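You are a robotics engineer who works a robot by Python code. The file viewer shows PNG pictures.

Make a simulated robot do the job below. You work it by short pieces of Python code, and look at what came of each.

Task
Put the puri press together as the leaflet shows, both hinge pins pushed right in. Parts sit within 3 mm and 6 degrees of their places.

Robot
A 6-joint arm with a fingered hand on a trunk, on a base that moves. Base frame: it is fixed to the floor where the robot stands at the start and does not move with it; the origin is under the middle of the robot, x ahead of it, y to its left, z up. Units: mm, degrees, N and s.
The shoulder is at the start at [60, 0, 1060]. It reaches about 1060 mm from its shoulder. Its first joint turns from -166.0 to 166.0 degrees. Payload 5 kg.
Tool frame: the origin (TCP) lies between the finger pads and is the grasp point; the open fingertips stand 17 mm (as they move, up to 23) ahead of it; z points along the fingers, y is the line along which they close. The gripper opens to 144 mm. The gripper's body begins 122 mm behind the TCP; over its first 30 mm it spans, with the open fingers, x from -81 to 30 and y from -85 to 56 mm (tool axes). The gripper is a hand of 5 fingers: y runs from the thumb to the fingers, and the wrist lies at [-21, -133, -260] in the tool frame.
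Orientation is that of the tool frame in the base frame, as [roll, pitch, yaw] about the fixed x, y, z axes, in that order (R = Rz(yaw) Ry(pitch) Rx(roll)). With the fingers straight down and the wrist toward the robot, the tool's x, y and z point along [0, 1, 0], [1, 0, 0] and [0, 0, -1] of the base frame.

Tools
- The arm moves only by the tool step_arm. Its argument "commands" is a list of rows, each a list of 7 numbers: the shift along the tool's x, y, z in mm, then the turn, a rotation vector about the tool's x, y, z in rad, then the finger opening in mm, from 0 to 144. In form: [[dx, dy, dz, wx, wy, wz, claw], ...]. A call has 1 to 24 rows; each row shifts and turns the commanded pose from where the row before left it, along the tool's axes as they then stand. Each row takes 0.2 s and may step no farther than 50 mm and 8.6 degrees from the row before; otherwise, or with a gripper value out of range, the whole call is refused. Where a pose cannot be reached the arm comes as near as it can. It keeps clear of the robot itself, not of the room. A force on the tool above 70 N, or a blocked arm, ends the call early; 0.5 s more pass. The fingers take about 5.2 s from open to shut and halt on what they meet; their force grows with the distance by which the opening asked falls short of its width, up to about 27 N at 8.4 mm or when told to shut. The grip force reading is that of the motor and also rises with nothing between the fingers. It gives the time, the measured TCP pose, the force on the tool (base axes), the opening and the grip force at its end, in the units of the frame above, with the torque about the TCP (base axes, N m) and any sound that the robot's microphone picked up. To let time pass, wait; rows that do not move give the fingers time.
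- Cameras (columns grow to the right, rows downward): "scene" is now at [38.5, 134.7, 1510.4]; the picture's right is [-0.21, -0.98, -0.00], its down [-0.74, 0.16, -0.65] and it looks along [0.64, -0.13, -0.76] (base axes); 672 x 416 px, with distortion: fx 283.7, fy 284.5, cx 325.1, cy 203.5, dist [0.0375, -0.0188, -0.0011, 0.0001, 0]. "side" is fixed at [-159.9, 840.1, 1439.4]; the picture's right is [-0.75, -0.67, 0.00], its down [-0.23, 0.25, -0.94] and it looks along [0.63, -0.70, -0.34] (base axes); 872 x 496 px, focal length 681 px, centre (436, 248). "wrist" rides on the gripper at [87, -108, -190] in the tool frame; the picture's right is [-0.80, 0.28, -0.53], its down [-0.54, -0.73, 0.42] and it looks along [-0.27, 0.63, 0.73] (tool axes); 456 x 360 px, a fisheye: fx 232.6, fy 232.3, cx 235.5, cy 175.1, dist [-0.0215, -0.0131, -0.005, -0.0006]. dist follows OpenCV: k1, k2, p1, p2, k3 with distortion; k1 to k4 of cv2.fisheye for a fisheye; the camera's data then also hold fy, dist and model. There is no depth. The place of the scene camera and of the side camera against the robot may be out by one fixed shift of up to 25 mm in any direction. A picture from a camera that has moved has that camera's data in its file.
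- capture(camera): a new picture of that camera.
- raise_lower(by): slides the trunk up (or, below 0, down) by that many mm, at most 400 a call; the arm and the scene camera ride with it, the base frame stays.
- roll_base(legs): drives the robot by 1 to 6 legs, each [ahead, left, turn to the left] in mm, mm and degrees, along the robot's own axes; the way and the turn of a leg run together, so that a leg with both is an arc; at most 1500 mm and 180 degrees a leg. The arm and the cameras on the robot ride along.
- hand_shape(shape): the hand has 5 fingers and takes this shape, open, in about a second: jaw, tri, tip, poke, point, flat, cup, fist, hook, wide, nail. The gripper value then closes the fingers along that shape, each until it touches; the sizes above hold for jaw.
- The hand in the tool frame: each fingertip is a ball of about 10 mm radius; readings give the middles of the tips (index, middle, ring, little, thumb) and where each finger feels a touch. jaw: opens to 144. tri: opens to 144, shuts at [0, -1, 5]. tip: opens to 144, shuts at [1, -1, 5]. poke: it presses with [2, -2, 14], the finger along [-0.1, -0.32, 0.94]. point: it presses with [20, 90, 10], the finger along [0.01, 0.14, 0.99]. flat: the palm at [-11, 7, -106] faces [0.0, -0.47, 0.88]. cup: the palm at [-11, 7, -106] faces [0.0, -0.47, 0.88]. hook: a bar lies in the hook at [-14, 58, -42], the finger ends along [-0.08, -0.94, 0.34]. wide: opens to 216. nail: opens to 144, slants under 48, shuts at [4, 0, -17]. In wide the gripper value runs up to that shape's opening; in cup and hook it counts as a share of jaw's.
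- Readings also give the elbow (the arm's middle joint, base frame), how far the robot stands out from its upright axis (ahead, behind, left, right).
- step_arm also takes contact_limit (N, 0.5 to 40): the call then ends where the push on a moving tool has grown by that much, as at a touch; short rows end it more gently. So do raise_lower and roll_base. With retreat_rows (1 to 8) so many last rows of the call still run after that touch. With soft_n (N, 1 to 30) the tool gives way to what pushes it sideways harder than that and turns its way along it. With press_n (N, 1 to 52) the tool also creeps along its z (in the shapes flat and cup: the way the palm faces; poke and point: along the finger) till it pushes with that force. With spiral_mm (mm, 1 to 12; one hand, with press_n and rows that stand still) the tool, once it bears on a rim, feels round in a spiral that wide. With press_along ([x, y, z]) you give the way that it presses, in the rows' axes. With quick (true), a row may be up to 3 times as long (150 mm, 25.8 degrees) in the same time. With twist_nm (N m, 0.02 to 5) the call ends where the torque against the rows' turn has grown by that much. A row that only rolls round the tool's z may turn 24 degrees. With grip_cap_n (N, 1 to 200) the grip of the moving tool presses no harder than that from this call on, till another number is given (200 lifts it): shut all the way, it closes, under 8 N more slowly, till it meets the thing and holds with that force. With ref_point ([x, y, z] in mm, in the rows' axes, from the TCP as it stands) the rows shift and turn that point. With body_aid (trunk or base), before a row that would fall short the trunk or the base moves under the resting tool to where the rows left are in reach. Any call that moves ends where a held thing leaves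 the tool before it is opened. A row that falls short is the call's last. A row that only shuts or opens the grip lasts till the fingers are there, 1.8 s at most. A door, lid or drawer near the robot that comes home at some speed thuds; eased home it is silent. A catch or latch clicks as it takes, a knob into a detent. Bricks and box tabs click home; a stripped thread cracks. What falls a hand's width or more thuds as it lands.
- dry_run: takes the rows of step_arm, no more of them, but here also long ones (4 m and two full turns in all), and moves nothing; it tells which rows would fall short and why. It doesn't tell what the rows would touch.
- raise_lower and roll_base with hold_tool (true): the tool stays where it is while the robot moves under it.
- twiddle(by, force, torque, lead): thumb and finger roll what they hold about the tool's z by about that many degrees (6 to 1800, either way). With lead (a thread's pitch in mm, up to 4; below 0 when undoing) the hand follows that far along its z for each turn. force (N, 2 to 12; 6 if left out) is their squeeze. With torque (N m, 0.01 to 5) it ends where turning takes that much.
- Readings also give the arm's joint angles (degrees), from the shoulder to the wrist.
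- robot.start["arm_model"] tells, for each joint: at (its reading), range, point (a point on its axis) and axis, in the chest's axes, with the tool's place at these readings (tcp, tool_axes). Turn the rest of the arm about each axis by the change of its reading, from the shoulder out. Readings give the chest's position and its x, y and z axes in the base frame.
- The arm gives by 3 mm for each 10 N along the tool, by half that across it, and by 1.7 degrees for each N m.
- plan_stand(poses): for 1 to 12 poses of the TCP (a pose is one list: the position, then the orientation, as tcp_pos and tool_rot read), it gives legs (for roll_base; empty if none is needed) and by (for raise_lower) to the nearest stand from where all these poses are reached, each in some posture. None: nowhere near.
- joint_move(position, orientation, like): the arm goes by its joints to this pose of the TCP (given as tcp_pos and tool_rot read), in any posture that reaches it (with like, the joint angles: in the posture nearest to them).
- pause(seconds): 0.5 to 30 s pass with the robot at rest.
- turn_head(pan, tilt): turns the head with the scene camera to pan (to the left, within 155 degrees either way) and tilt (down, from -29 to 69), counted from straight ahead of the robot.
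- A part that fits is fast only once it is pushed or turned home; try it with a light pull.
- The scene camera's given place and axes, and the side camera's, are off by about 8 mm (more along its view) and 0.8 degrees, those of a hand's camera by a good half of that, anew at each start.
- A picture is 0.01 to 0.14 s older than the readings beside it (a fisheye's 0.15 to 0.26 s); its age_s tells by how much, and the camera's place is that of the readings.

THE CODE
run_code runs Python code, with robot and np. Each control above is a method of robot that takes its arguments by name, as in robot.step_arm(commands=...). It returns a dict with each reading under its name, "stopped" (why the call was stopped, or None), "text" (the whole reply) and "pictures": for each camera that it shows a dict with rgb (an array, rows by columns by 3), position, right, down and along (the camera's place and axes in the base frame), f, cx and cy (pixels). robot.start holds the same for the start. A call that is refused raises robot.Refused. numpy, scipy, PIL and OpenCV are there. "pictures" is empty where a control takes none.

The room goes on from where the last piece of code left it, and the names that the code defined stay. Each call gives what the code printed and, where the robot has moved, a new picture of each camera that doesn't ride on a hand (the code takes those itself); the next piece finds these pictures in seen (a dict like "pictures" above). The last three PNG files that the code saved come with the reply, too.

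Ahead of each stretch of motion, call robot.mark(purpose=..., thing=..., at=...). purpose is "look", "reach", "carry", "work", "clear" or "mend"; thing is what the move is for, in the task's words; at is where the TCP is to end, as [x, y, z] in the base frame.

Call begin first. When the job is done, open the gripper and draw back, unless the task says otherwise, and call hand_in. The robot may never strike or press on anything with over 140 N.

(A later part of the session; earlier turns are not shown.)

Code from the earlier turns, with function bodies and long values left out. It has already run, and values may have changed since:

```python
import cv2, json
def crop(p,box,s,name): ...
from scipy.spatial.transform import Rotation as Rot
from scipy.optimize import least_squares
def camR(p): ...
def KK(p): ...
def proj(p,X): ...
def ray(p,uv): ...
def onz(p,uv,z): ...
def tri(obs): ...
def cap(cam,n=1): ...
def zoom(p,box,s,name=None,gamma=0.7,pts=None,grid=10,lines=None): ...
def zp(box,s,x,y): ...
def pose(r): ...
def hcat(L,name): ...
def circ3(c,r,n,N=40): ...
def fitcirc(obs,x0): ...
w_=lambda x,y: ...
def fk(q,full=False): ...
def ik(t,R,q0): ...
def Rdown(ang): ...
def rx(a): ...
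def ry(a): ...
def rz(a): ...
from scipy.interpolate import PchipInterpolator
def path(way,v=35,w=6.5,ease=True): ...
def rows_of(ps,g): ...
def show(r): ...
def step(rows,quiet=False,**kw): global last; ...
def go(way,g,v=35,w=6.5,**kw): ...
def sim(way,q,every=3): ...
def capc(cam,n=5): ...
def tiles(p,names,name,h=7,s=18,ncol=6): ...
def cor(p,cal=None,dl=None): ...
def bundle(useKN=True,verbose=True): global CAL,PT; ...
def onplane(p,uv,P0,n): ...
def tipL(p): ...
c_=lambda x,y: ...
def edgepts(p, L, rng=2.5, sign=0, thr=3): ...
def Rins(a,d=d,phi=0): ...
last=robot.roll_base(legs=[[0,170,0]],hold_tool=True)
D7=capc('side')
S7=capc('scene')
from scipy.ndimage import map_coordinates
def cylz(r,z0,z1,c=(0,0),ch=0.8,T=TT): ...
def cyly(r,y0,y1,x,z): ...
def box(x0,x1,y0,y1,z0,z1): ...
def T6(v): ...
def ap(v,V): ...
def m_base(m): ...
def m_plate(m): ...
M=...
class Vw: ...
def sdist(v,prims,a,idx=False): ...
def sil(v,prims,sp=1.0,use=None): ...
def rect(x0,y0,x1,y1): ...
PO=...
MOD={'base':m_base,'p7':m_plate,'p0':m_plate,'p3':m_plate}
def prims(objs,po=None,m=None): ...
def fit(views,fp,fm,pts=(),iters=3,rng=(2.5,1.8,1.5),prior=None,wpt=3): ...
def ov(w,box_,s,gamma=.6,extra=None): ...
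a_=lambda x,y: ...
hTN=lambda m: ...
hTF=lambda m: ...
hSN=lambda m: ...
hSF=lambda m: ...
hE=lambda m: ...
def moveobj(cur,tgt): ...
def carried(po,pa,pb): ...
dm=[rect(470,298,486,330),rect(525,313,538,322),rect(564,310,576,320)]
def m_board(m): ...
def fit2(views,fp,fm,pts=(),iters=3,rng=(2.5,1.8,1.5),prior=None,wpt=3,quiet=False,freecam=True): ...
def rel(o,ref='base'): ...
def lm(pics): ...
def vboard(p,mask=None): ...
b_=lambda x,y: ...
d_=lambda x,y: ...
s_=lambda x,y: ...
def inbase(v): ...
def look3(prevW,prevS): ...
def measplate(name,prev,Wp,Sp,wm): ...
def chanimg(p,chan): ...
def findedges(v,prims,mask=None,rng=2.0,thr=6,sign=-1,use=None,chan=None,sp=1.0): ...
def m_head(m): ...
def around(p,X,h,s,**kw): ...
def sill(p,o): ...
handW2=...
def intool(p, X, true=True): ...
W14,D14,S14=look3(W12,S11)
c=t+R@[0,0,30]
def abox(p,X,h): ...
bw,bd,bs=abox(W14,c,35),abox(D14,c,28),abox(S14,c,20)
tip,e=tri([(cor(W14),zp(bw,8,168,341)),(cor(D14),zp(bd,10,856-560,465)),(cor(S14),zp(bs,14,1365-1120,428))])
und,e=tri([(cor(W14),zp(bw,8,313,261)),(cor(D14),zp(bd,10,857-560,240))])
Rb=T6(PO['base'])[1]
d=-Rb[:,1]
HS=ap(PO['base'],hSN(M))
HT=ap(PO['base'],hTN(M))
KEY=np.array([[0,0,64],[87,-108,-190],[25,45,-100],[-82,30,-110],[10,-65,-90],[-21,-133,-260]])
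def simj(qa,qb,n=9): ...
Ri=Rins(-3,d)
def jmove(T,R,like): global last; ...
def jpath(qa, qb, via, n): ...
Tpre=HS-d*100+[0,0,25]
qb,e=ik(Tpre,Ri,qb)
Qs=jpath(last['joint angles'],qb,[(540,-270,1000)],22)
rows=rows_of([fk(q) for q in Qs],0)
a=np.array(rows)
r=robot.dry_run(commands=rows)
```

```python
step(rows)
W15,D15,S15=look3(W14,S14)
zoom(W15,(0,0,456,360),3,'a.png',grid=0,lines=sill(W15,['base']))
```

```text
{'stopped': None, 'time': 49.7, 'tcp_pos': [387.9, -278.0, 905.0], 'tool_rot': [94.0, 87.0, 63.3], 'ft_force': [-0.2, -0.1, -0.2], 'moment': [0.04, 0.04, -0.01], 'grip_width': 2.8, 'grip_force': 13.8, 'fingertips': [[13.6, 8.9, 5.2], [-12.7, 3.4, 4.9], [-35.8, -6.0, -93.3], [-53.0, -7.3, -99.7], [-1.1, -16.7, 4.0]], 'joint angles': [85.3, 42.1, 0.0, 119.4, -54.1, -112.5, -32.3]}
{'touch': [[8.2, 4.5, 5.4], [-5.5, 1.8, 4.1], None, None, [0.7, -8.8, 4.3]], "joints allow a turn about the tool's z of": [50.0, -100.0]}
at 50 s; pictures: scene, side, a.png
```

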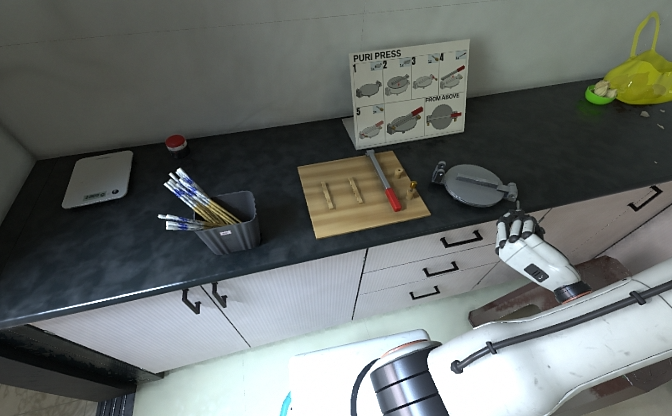

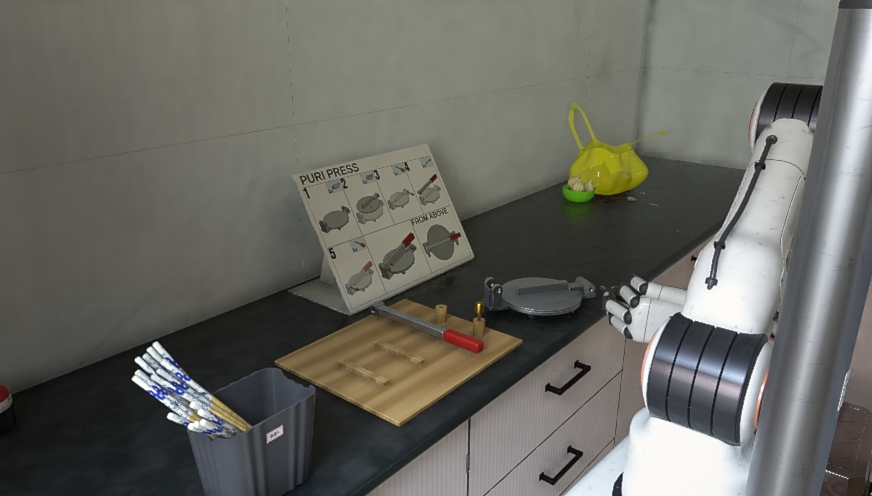

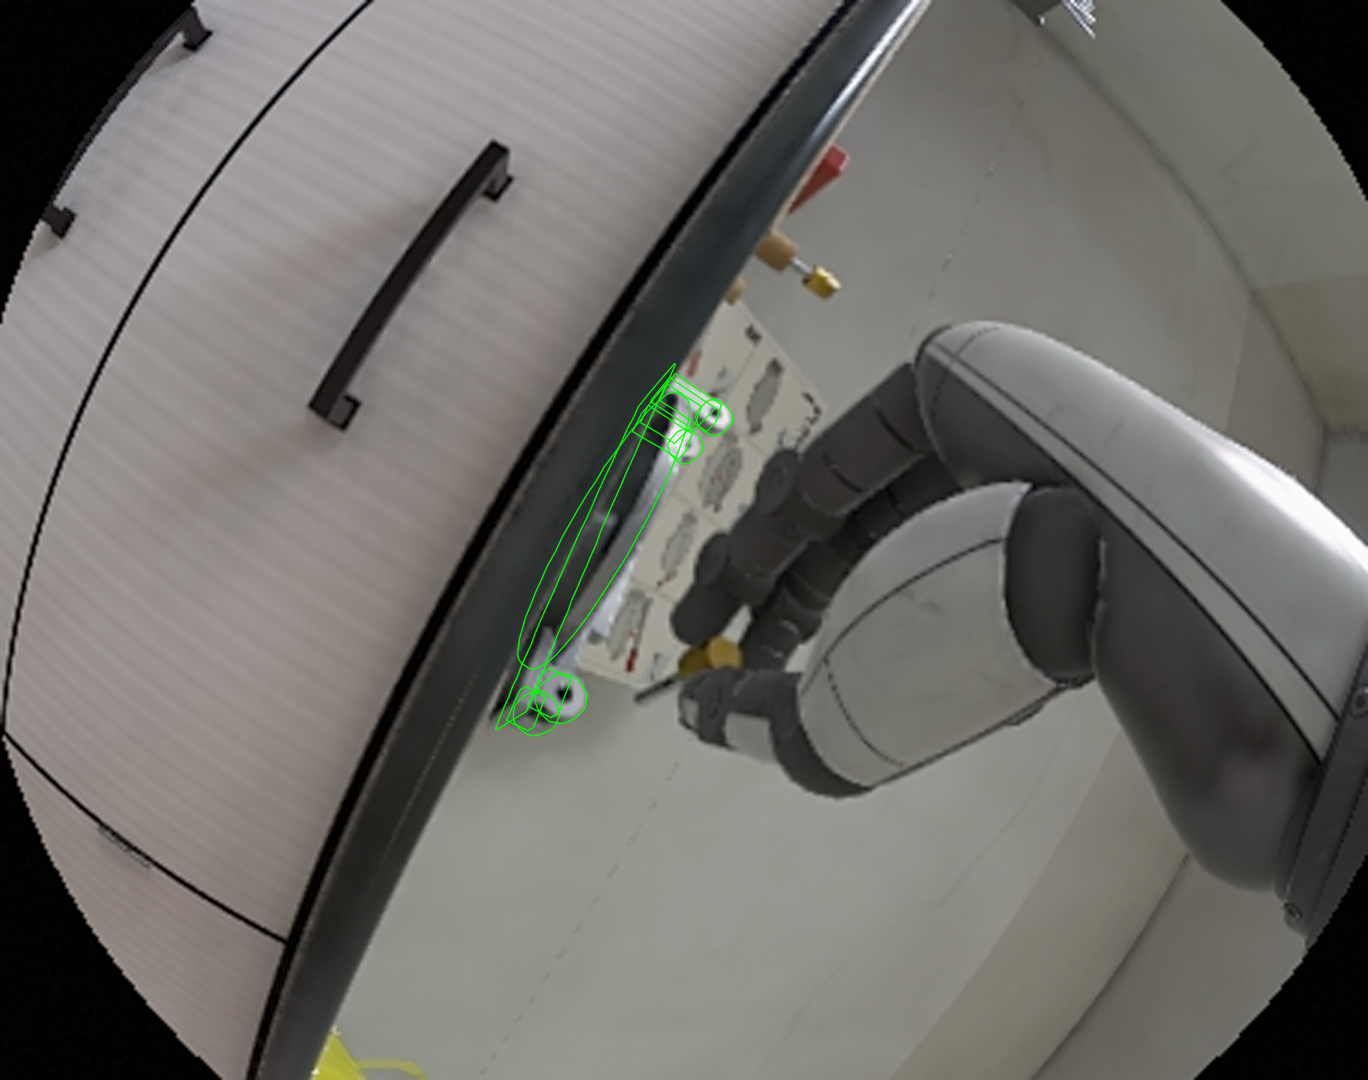

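```python
hcat([zoom(W15,(165,195,255,250),11,gamma=.8),zoom(D15,(578,270,628,310),13,gamma=.6)],'a.png')
hcat([zoom(W15,(210,70,290,160),9,gamma=.9),zoom(S15,(495,180,540,225),14,gamma=.6)],'b.png')
```

```text
[(605, 990, 3), (520, 650, 3)]
[(810, 720, 3), (630, 630, 3)]
at 50 s; pictures: a.png, b.png
```

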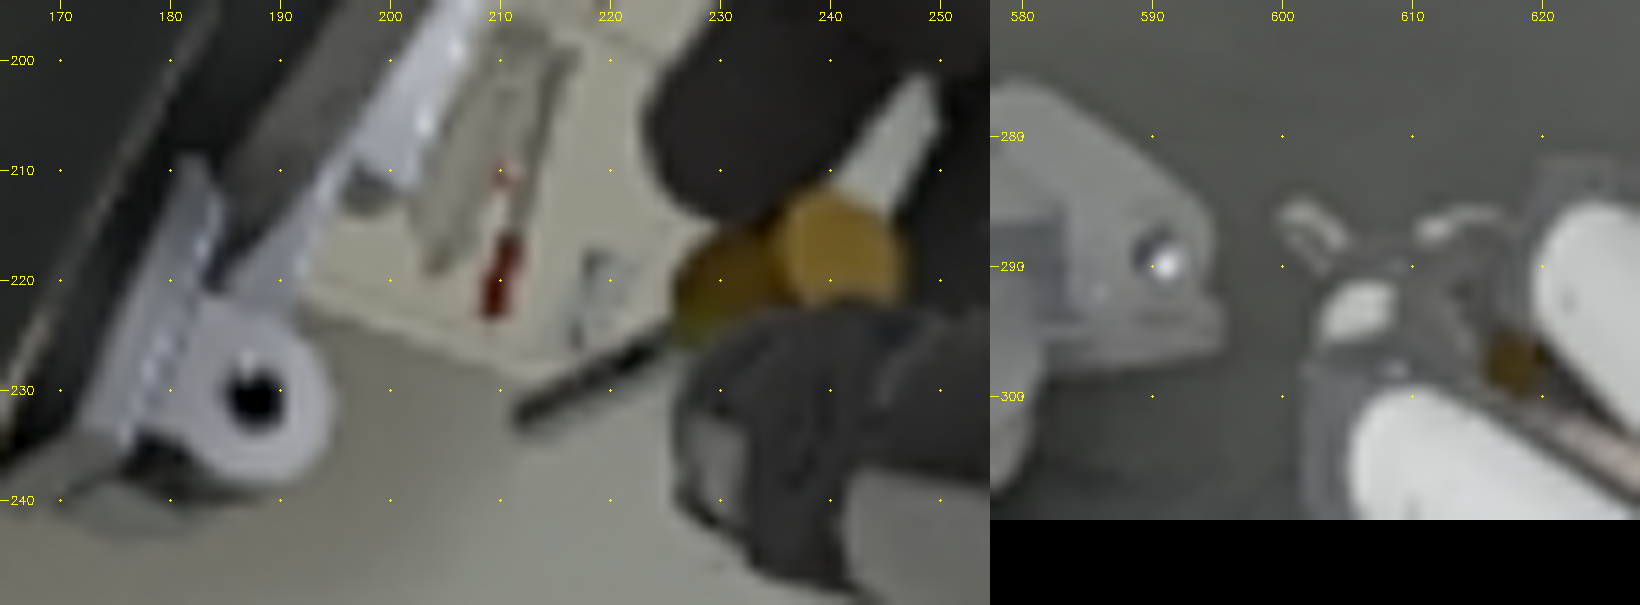

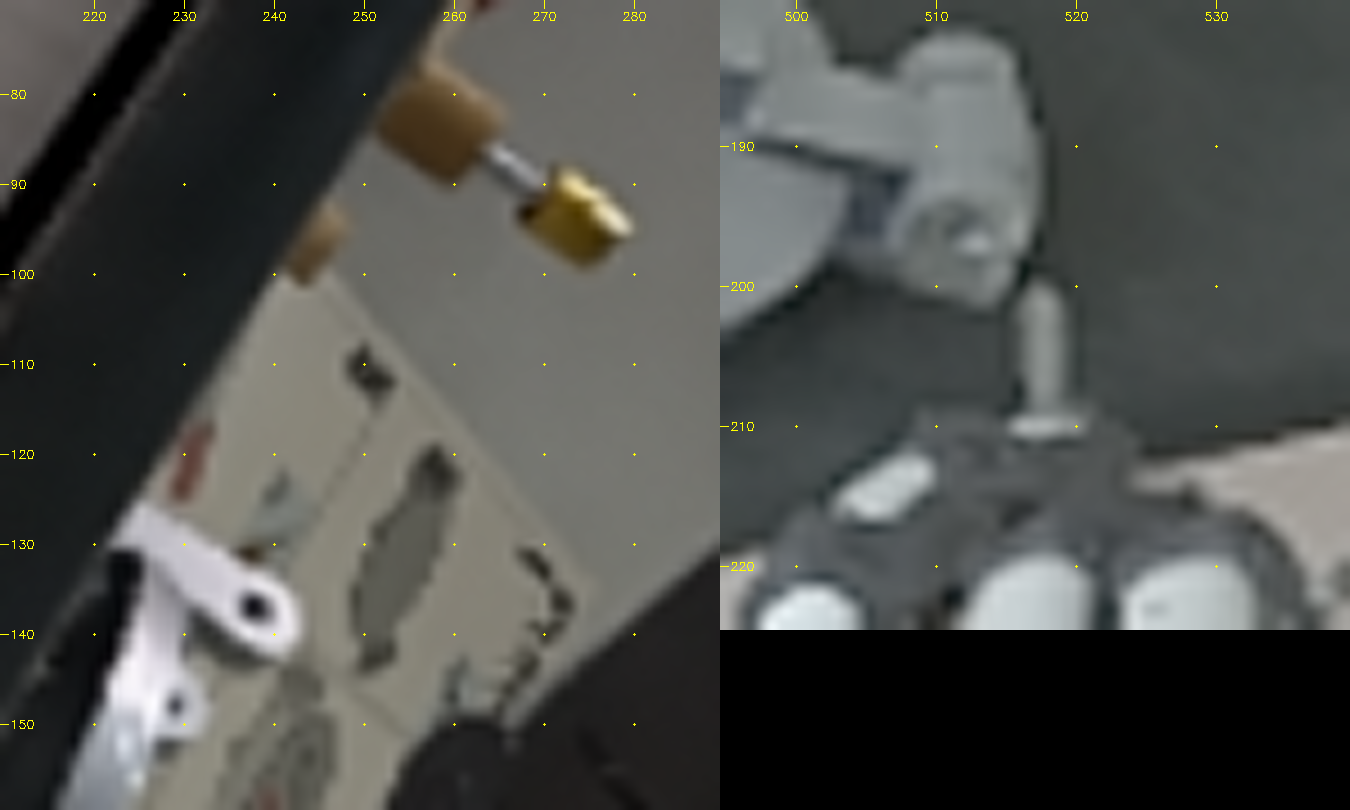

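```python
def tiprel(H,obs):
    o=[]
    for p,hu,tu in obs:
        q=cor(p); off=np.array(hu)-proj(q,H)[0]; print(p['cam'],'hole off',off,'tip px',np.array(tu)); o.append((q,np.array(tu)-off))
    wts=[3 if p['cam']=='wrist' else 2 for p,_,_ in obs]
    s=least_squares(lambda X:np.concatenate([w*(proj(q,X)[0]-uv) for w,(q,uv) in zip(wts,o)]),tri(o)[0]); print('res',s.fun/np.repeat(wts,2))
    return s.x,(s.x-H)@Rb
w_=lambda x,y:zp((165,195),11,x,y); d_=lambda x,y:zp((578,270),13,x-990,y); s_=lambda x,y:zp((495,180),14,x-720,y)
print(zp(bw,8,168,341))
X,r_=tiprel(HS,[(W15,w_(255,396),w_(529,420)),(D15,d_(1160,261),d_(1296,218)),(S15,s_(967,238),s_(1039,294))]); print(X,r_)
t,R=pose(last); print('kin',(t+R@[-.8,-.9,64.3]-HS)@Rb, 'axis',R[:,2]@Rb)
X2,r2=tiprel(HS,[(W15,w_(255,396),w_(840,250)),(D15,d_(1160,261),d_(1515,360))]); print(r2,'kin',(t+R@[1,-1,-2]-HS)@Rb)
```

```text
(np.float64(213.5625), np.float64(232.1875))
wrist hole off [-0.06 -1.08] tip px [212.64 232.73]
side hole off [0.31 0.52] tip px [601.08 286.31]
scene hole off [-0.01  0.76] tip px [517.32 200.54]
res [ 0.02  0.04 -0.2   0.09  0.07  0.12]
[ 443.15 -314.9   902.74] [-1.26 35.15 21.53]
kin [ 1.33 37.18 24.3 ] axis [-0. -1. -0.]
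wrist hole off [-0.06 -1.08] tip px [240.91 217.27]
side hole off [0.31 0.52] tip px [617.92 297.23]
res [ 0.21  0.38 -1.15  1.45]
[ 1.06 98.1  21.96] kin [  1.49 103.49  22.74]
at 50 s; pictures: none, as the robot has not moved
```

```python
def dmove(vs,g=0,**kw):
    # shifts given in the press's axes (X toward the tall lugs, Y toward the robot, Z up)
    t,R=pose(last); return step([[float(x) for x in R.T@Rb@np.array(v,float)]+[0,0,0,g] for v in vs],**kw)
dmove([(.3,-5,-5),(.5,-9,-9),(.4,-9,-5.5),(0,-5,-2),(0,-2,0)],grip_cap_n=11)
W16,D16,S16=look3(W14,S14)
def pinview(W,D,S,H,name='a.png'):
    global w_,d_,s_
    bw_=(190,208); bd_=abox(D,H,11); bs_=abox(S,H,10)
    hcat([zoom(W,(190,208,250,250),14,gamma=.8,grid=5),zoom(D,(bd_[0],bd_[1],bd_[0]+26,bd_[1]+26),16,gamma=.6,grid=5),zoom(S,(bs_[0],bs_[1],bs_[0]+20,bs_[1]+28),18,gamma=.6,grid=5)],name)
    w_=lambda x,y:zp(bw_,14,x,y); d_=lambda x,y:zp(bd_,16,x-840,y); s_=lambda x,y:zp(bs_,18,x-1256,y)
pinview(W16,D16,S16,HS)
```

```text
{'stopped': None, 'time': 51.0, 'tcp_pos': [414.6, -294.5, 882.1], 'tool_rot': [93.6, 87.0, 62.9], 'ft_force': [0.0, -0.5, -0.5], 'moment': [0.01, 0.04, 0.02], 'grip_width': 2.8, 'grip_force': 11.2, 'fingertips': [[13.2, 10.2, 5.9], [-13.1, 5.2, 5.8], [-35.8, -6.0, -93.3], [-53.0, -7.3, -99.7], [-0.3, -16.0, 4.0]], 'joint angles': [82.0, 46.7, 0.0, 114.8, -51.8, -111.0, -32.9]}
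{'touch': [[7.9, 6.2, 5.3], [-5.4, 2.6, 4.5], None, None, [1.8, -7.8, 3.9]], "joints allow a turn about the tool's z of": [50.0, -100.0]}
[(588, 840, 3), (416, 416, 3), (504, 360, 3)]
at 51 s; pictures: scene, side, a.png
```

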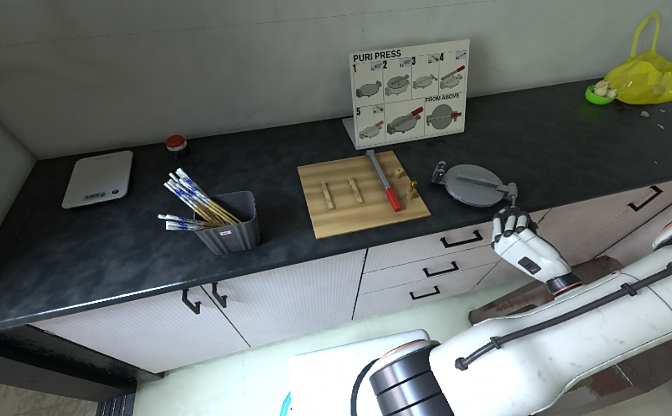

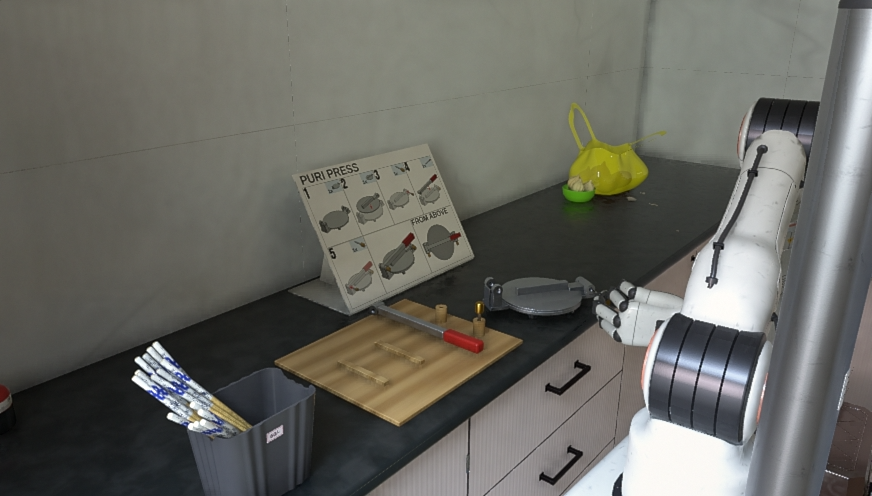

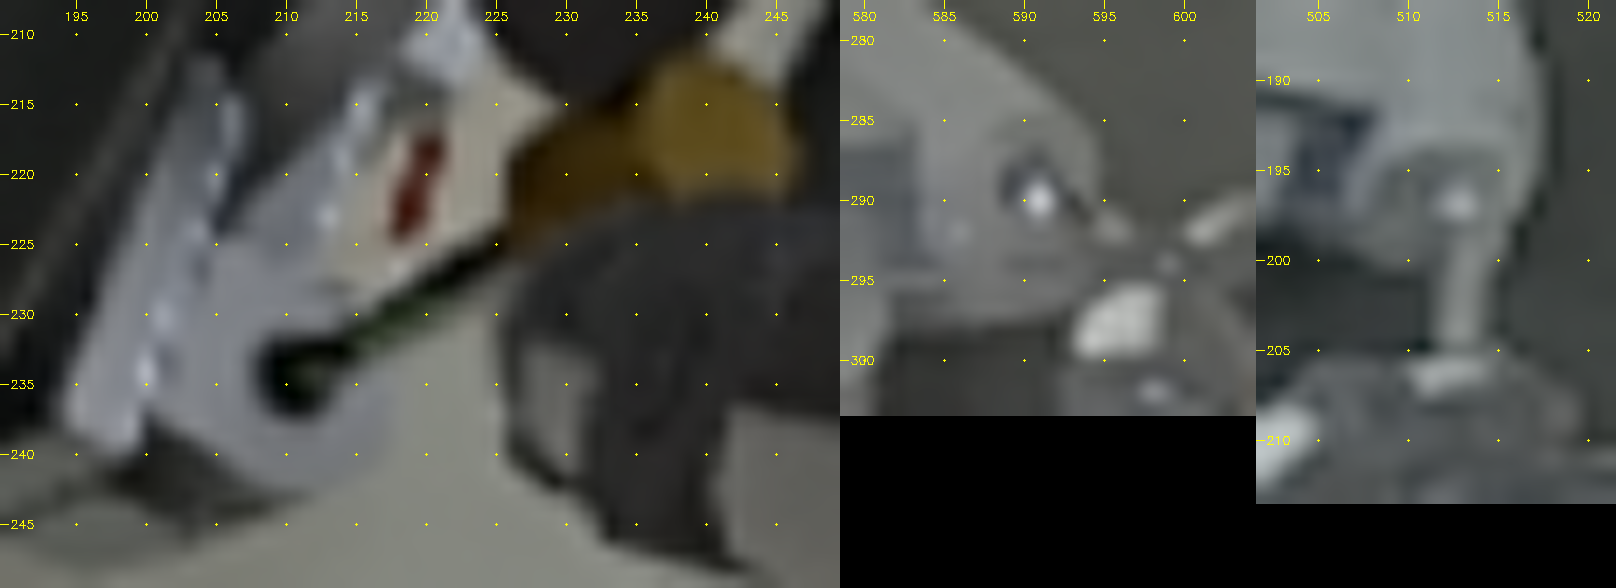

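```python
def axisview(p,H,hu,y0=-12,y1=68,hw=9,s=16,gamma=.7):
    q=cor(p); off=np.array(hu)-proj(q,H)[0]; A=proj(q,H-d*y0)[0]+off; B=proj(q,H-d*y1)[0]+off; e=(B-A)/np.linalg.norm(B-A); n=np.array([-e[1],e[0]])
    ys=np.linspace(y0,y1,int((y1-y0)*9)); C=proj(q,H-np.outer(ys,d))+off; o=np.arange(-hw*s,hw*s+1)/s
    Q=C[:,None]+o[None,:,None]*n; im=np.stack([map_coordinates(p['rgbf'][...,k],[Q[...,1],Q[...,0]],order=3) for k in range(3)],-1)
    im=(np.clip(im/np.percentile(im,99.5),0,1)**gamma*255).astype(np.uint8).copy()
    for i in range(0,len(ys),12): cv2.circle(im,(hw*s,i),1,(255,0,0),-1)
    for y in range(0,y1,10): cv2.putText(im,str(y),(2,int((y-y0)*9)+4),0,.45,(0,255,0),1)
    J=[float((proj(q,H-d*15+Rb[:,k])[0]-proj(q,H-d*15)[0])@n) for k in(0,2)]; print(p['cam'],'off',off,'px(right) per mm X,Z',np.array(J),' x16:',np.array(J)*s)
    return im
hcat([axisview(W16,HS,w_(297,372)),axisview(D16,HS,(590.6,289.3)),axisview(S16,HS,(512.55,196.3)),axisview(S7,HS,(512.6,196.3)),axisview(D7,HS,(590.6,289.3))],'a.png')
```

```text
wrist off [-0.29 -0.91] px(right) per mm X,Z [-0.55  0.62]  x16: [-8.83  9.84]
side off [0.29 0.2 ] px(right) per mm X,Z [ 0.31 -0.38]  x16: [ 4.91 -6.11]
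scene off [0.34 0.53] px(right) per mm X,Z [ 0.38 -0.2 ]  x16: [ 6.02 -3.15]
scene off [-0.08  0.32] px(right) per mm X,Z [ 0.38 -0.2 ]  x16: [ 6.03 -3.16]
side off [0.29 0.2 ] px(right) per mm X,Z [ 0.31 -0.38]  x16: [ 4.91 -6.11]
[(720, 289, 3), (720, 289, 3), (720, 289, 3), (720, 289, 3), (720, 289, 3)]
at 51 s; pictures: a.png
```

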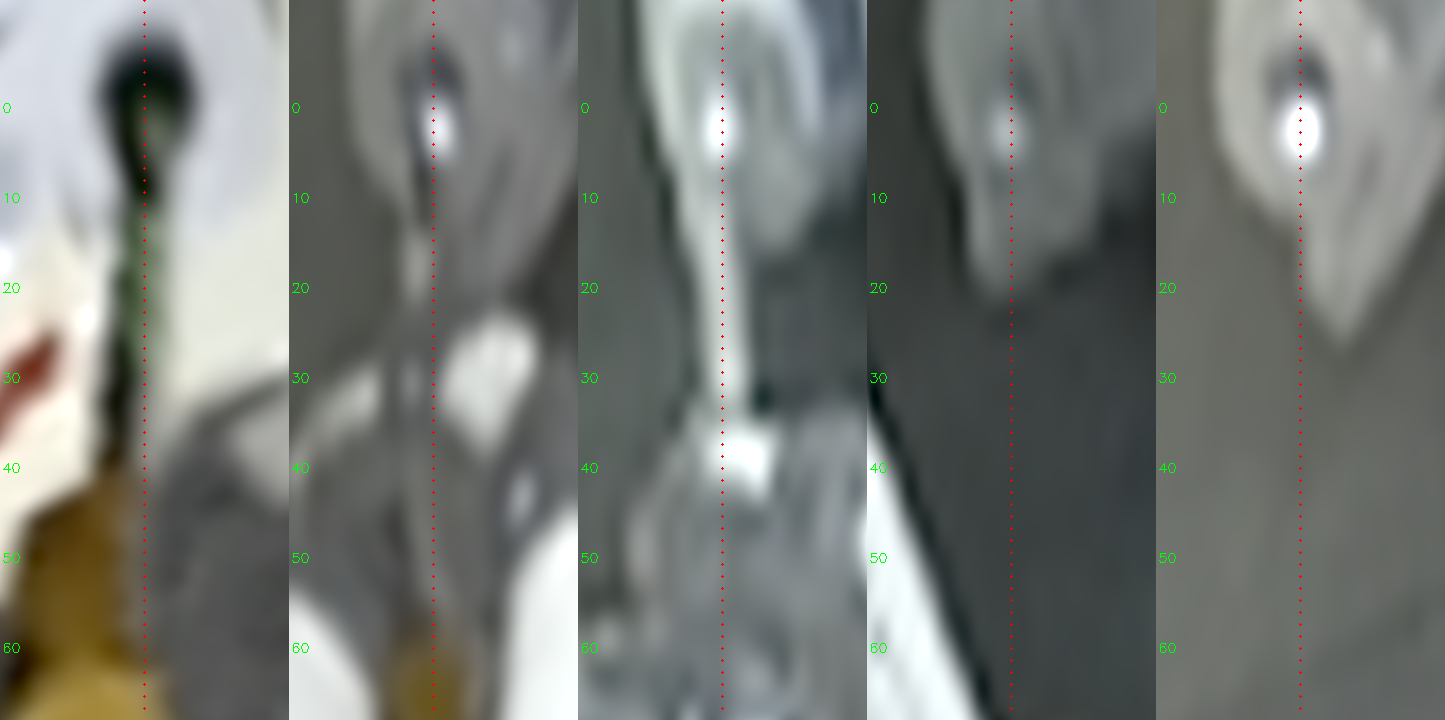

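```python
robot.mark(purpose='work',thing='first hinge pin',at=[float(x) for x in (HS-d*19).round()])
step([[0,0,.5,-.014,.014,0,0],[0,0,.5,-.014,.014,0,0]]+[[-.056,-.056,2,0,0,0,0]]*12,ref_point=[0,-1.5,64],contact_limit=2)
W17,D17,S17=look3(W14,S14)
pinview(W17,D17,S17,HS)
```

```text
{'stopped': None, 'time': 54.1, 'tcp_pos': [434.6, -308.1, 884.3], 'tool_rot': [118.1, 86.3, 88.7], 'ft_force': [-0.2, 0.9, -0.8], 'moment': [0.02, 0.0, 0.04], 'grip_width': 3.0, 'grip_force': 11.7, 'fingertips': [[12.1, 10.0, 5.8], [-13.1, 5.2, 5.8], [-35.8, -6.0, -93.3], [-53.0, -7.3, -99.7], [-0.2, -17.2, 4.5]], 'joint angles': [80.0, 47.1, 0.0, 110.7, -52.6, -109.0, -29.3]}
{'touch': [[7.2, 5.0, 5.8], [-5.7, 3.3, 5.2], None, None, [1.8, -8.0, 3.6]], "joints allow a turn about the tool's z of": [60.0, -100.0]}
[(588, 840, 3), (416, 416, 3), (504, 360, 3)]
at 54 s; pictures: scene, side, a.png
```

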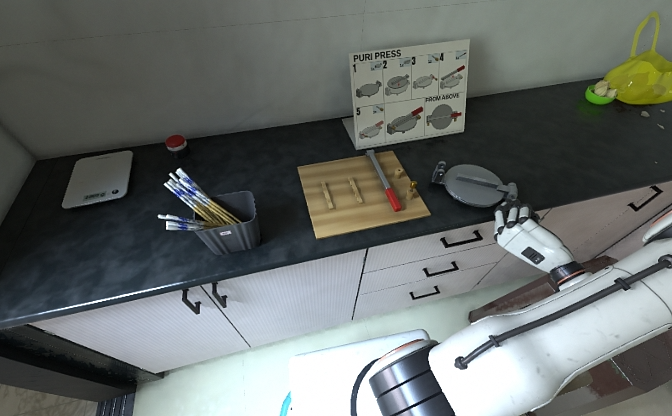

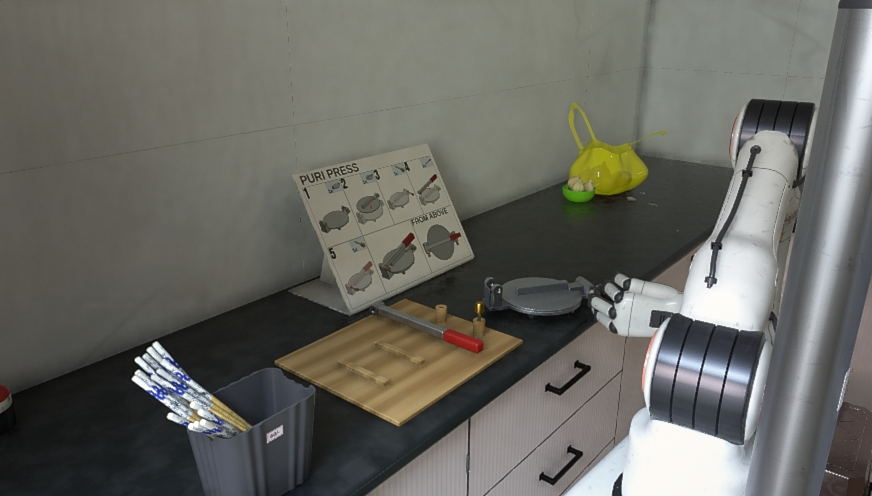

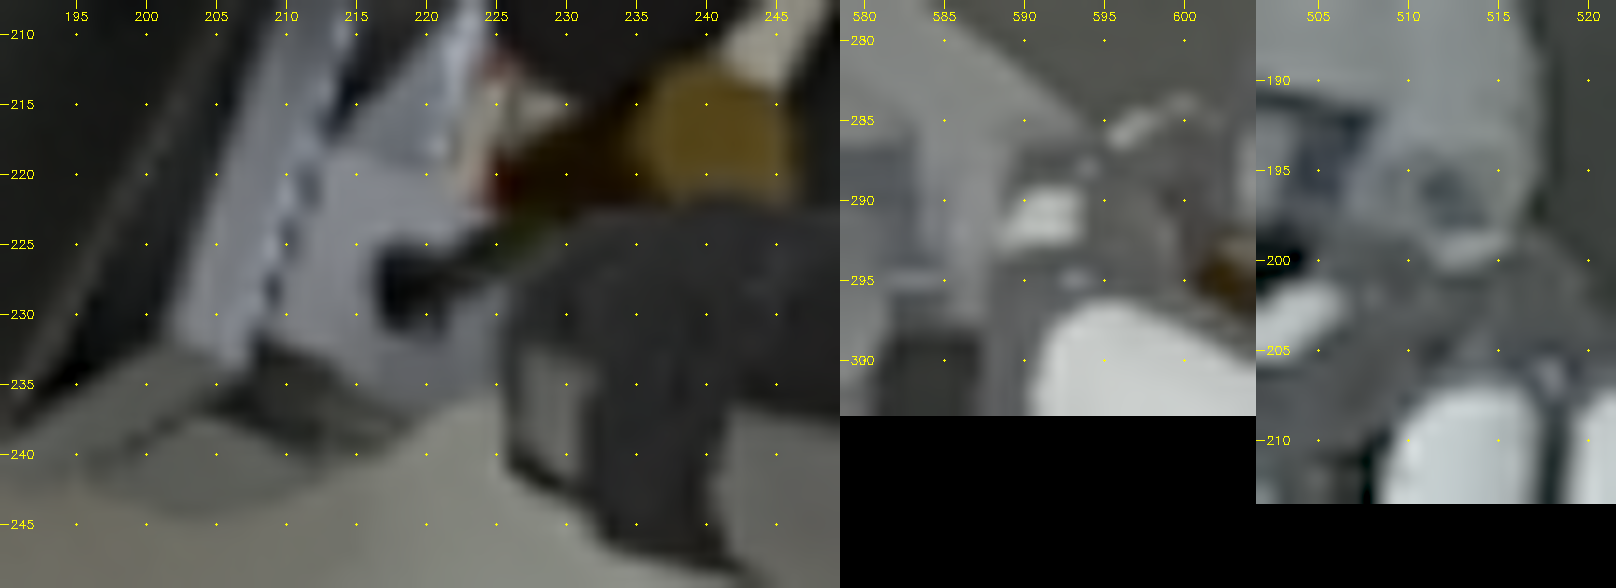

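```python
dmove([(0,-2.5,0)]*8+[(0,-1.2,0)]*8,contact_limit=3)
W18,D18,S18=look3(W14,S14)
print((pose(last)[0]-HS)@Rb, np.array(last['ft_force'])@Rb)
pinview(W18,D18,S18,HS)
```

```text
{'stopped': "stopped in row 13: the force on the tool changed by as much as was asked; the commanded pose now lies on the row's line, as far along as the tool got", 'time': 57.3, 'tcp_pos': [454.6, -320.4, 884.7], 'tool_rot': [115.1, 86.4, 85.7], 'ft_force': [-0.9, -0.2, -0.9], 'moment': [-0.03, 0.03, 0.04], 'grip_width': 2.3, 'grip_force': 10.5, 'fingertips': [[13.2, 9.2, 5.4], [-12.6, 5.7, 6.5], [-35.8, -6.0, -93.3], [-53.0, -7.3, -99.7], [-1.1, -16.7, 4.7]], 'joint angles': [77.9, 48.3, 0.0, 108.0, -51.2, -107.7, -28.4]}
{'touch': [[8.3, 3.4, 5.9], [-5.4, 2.4, 5.0], None, None, [0.8, -8.4, 4.0]], "joints allow a turn about the tool's z of": [70.0, -100.0], 'stopped in row 13': "the force on the tool changed by as much as was asked; the commanded pose now lies on the row's line, as far along as the tool got"}
[-0.17 22.49  3.49] [-0.63  0.67 -0.9 ]
[(588, 840, 3), (416, 416, 3), (504, 360, 3)]
at 57 s; pictures: scene, side, a.png
```

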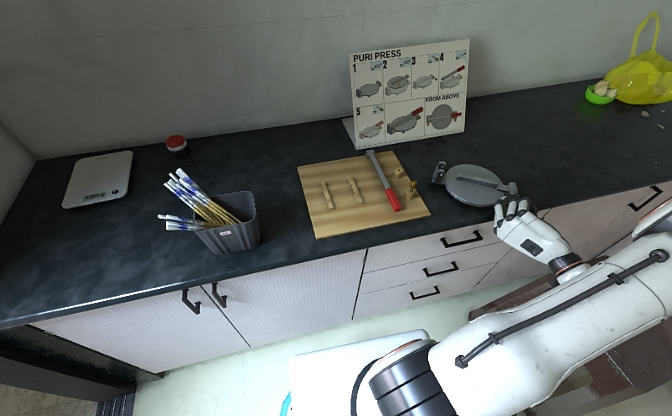

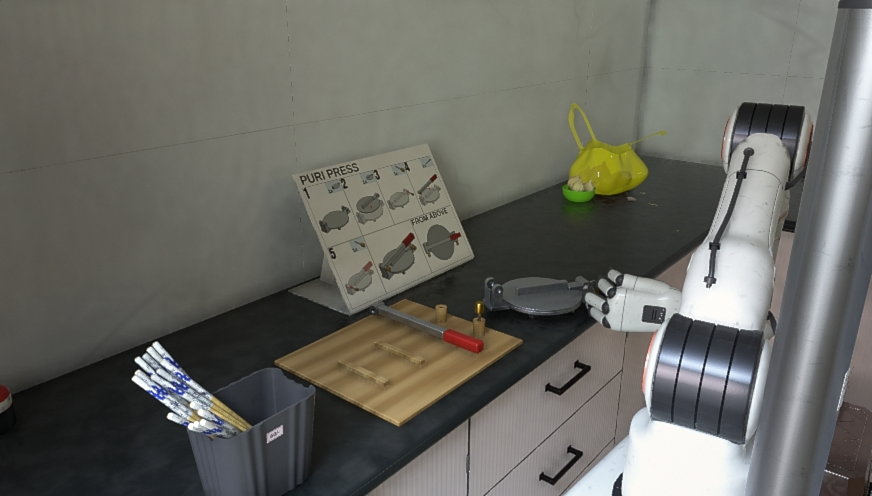

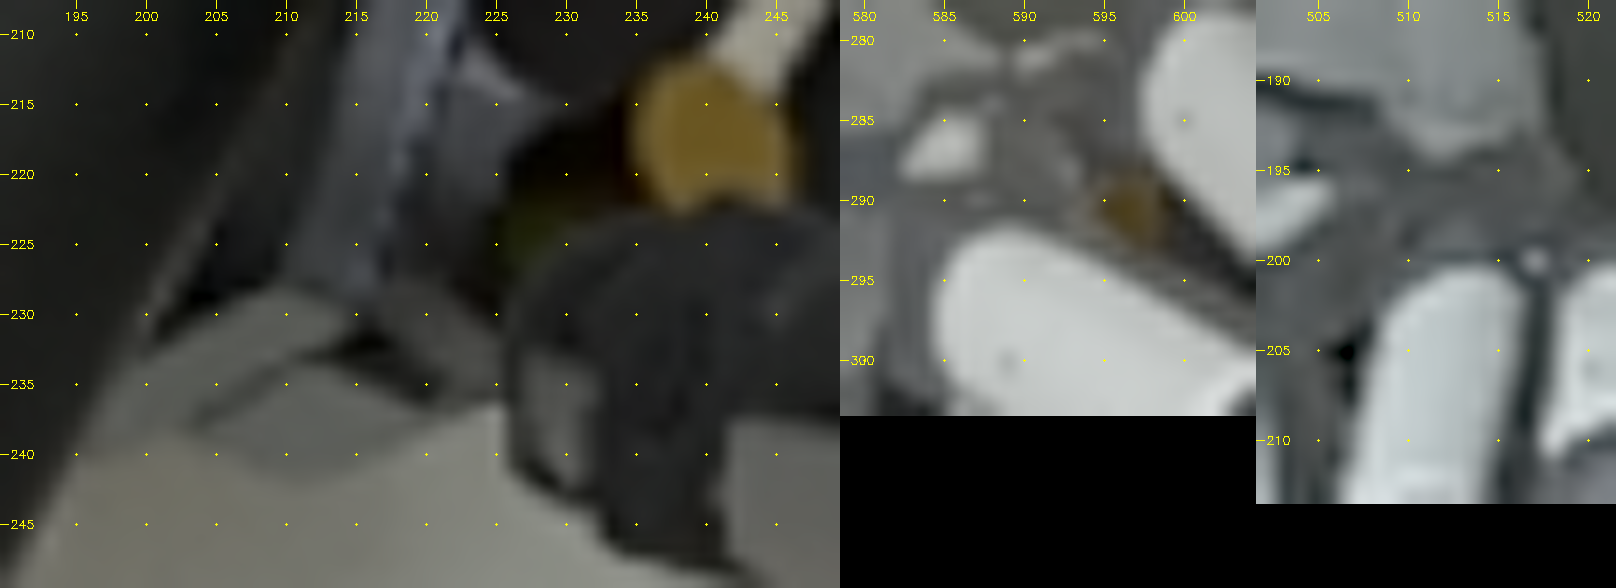

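```python
def m_press(m): return m_base(m)+[V+[-.5,0,2.2] for V in m_plate(m)]
def chkbase(D,S,dmask,smask,name):
    PO[name]=PO['base'].copy(); MOD[name]=m_press
    V=[dict(p=D,o=[name],mask=dm+dmask),dict(p=S,o=[name],mask=smask),vboard(S)]
    fit2(V,{name:[0,1,5]},[],quiet=True); print(rel(name)); return V
chkbase(D15,S15,[rect(598,260,700,340)],[rect(500,198,560,260)],'b15'); V=chkbase(D18,S18,[rect(578,279,700,340)],[rect(490,192,560,260)],'b18')
a=np.abs(D18['rgbf']/D18['rgbf'][250:330,470:560].mean()-D15['rgbf']/D15['rgbf'][250:330,470:560].mean())*400
hcat([zoom(D18,(475,265,615,330),6),zoom({'rgb':a},(475,265,615,330),6)],'a.png')
print(tiprel(HS,[(W18,proj(cor(W18),HS)[0]+[-.3,-.9],w_(722,143)),(D18,(590.6,289.3),d_(1131,212))]))
zoom(W18,(170,100,290,260),6,'b.png',gamma=.5)
```

```text
b15 [ 547.28 -254.02  872.84    0.      0.     59.66] sd [0.19 0.23 0.2 ]
[-0.2  -0.23  0.    0.    0.    0.21]
b18 [ 547.52 -254.97  872.84    0.      0.     60.68] sd [0.21 0.24 0.21]
[-0.9  -0.93  0.    0.    0.    1.24]
[(390, 840, 3), (390, 840, 3)]
wrist hole off [-0.3 -0.9] tip px [241.11 217.75]
side hole off [0.29 0.2 ] tip px [596.72 290.78]
res [ 0.14  0.24 -0.75  0.99]
(array([ 456.42, -322.02,  884.01]), array([-0.65, 20.1 ,  2.8 ]))
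at 57 s; pictures: a.png, b.png
```

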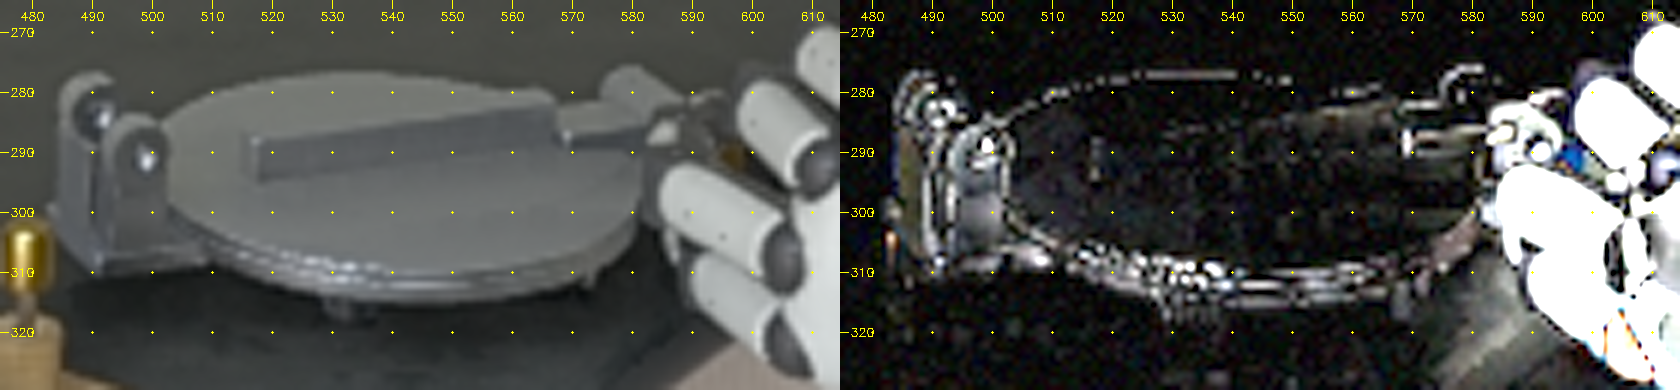

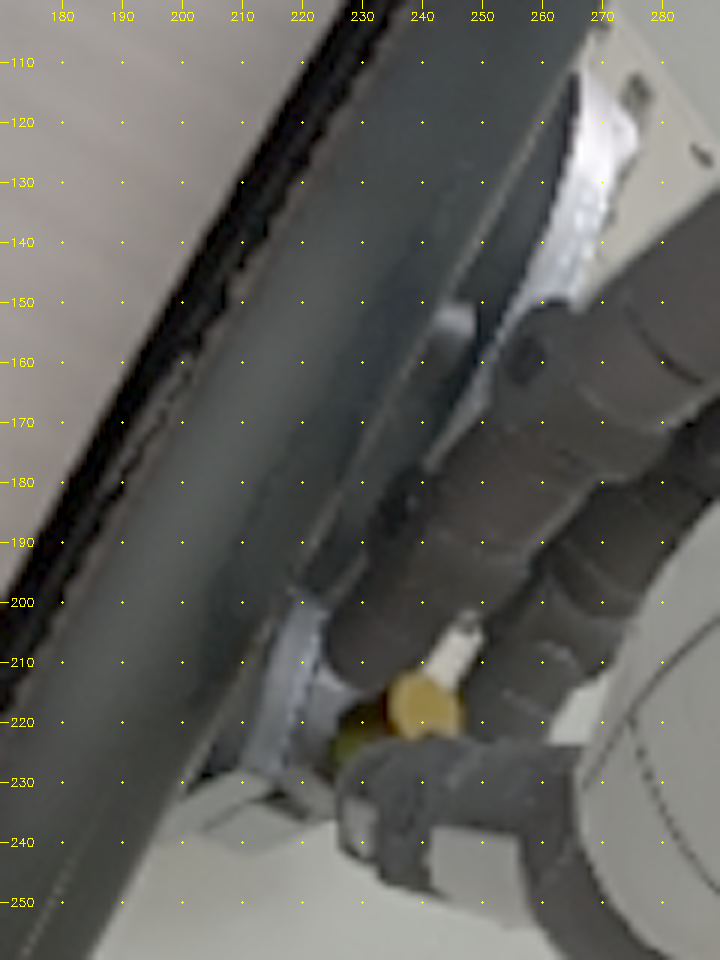

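```python
dmove([(0,-1,-.2),(0,-1,-.2),(0,-1,0),(0,0,0),(0,0,0),(0,0,0)])
W19,D19,S19=look3(W14,S18)
print((pose(last)[0]-HS)@Rb, np.array(last['mean force'])@Rb)
V=chkbase(D19,S19,[rect(578,279,700,340)],[rect(490,192,560,260)],'b19')
hcat([zoom(p,(195,195,255,245),9,gamma=.45,grid=5) for p in(W17,W18,W19)],'a.png')
```

```text
{'stopped': None, 'time': 58.5, 'tcp_pos': [457.8, -320.2, 883.7], 'tool_rot': [118.6, 86.4, 89.2], 'ft_force': [-1.2, 1.1, -1.6], 'moment': [-0.01, -0.01, 0.03], 'grip_width': 2.4, 'grip_force': 11.1, 'fingertips': [[13.2, 9.2, 5.4], [-12.6, 5.7, 6.5], [-35.8, -6.0, -93.3], [-53.0, -7.3, -99.7], [-1.1, -16.7, 4.7]], 'joint angles': [77.7, 48.5, 0.0, 107.5, -51.1, -107.6, -28.2]}
{'mean force': [-0.65, 0.58, -1.14], 'touch': [[8.3, 3.7, 6.0], [-5.0, 2.0, 5.9], None, None, [0.8, -7.2, 4.4]], "joints allow a turn about the tool's z of": [70.0, -100.0]}
[ 1.62 19.83  2.49] [ 0.17  0.85 -1.14]
b19 [ 547.53 -254.92  872.84    0.      0.     60.69] sd [0.21 0.24 0.21]
[-0.86 -0.92  0.    0.    0.    1.24]
[(450, 540, 3), (450, 540, 3), (450, 540, 3)]
at 59 s; pictures: scene, side, a.png
```

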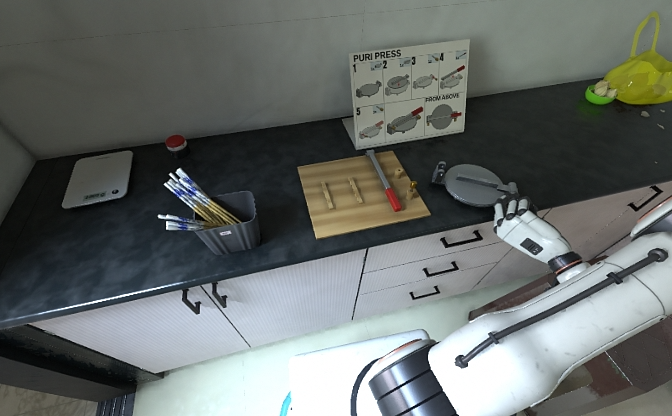

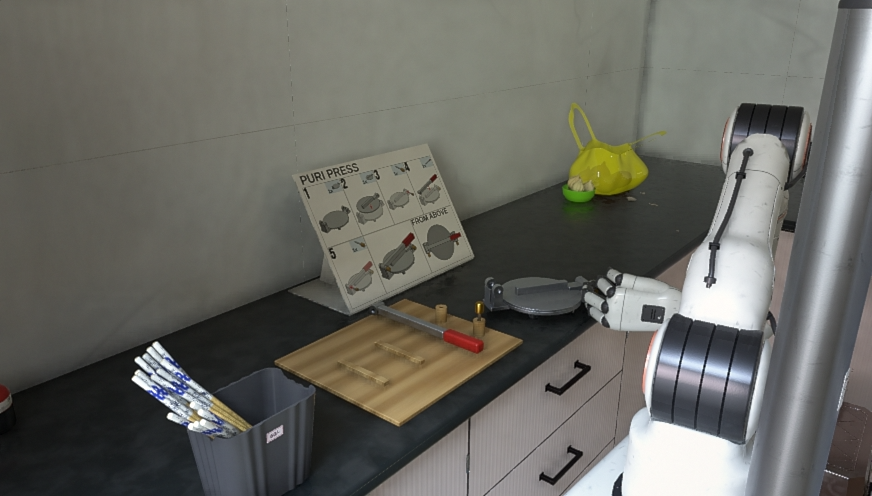

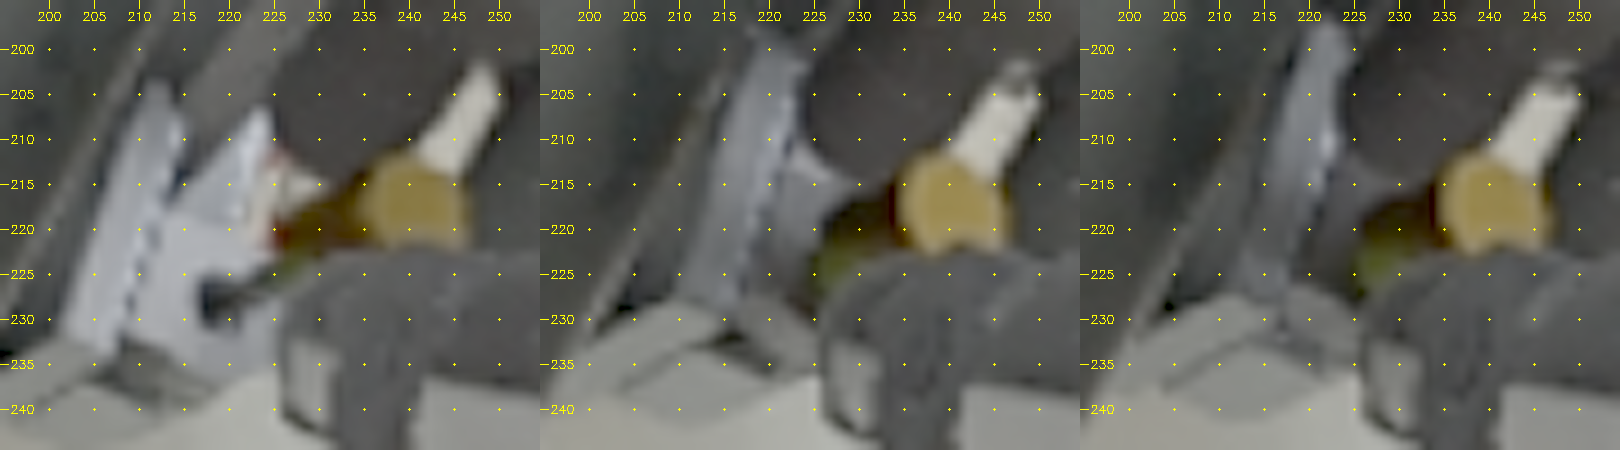

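```python
dmove([(0,-1,0),(0,-1.2,0),(0,0,0),(0,0,0),(0,0,0)])
W20,D20,S20=look3(W14,S18)
print((pose(last)[0]-HS)@Rb, np.array(last['mean force'])@Rb)
V=chkbase(D20,S20,[rect(578,279,700,340)],[rect(490,192,560,260)],'b20')
hcat([zoom(p,(195,195,255,245),9,gamma=.45,grid=5) for p in(W18,W19,W20)],'a.png')
```

```text
{'stopped': None, 'time': 59.6, 'tcp_pos': [458.9, -321.8, 884.5], 'tool_rot': [118.9, 86.4, 89.6], 'ft_force': [-2.7, 0.4, -2.1], 'moment': [0.0, 0.02, -0.01], 'grip_width': 1.7, 'grip_force': 10.8, 'fingertips': [[13.2, 9.2, 5.4], [-12.6, 5.7, 6.5], [-35.8, -6.0, -93.3], [-53.0, -7.3, -99.7], [0.7, -17.2, 4.1]], 'joint angles': [77.5, 48.5, 0.0, 107.4, -51.0, -107.4, -28.2]}
{'mean force': [-1.47, 0.42, -1.17], 'touch': [[7.8, 3.4, 6.1], [-4.5, 1.9, 4.5], None, None, [2.4, -8.6, 3.1]], "joints allow a turn about the tool's z of": [70.0, -100.0]}
[ 0.81 18.07  3.29] [-0.39  1.48 -1.17]
b20 [ 547.55 -254.93  872.84    0.      0.     60.65] sd [0.21 0.24 0.21]
[-0.85 -0.94  0.    0.    0.    1.21]
[(450, 540, 3), (450, 540, 3), (450, 540, 3)]
at 60 s; pictures: scene, side, a.png
```

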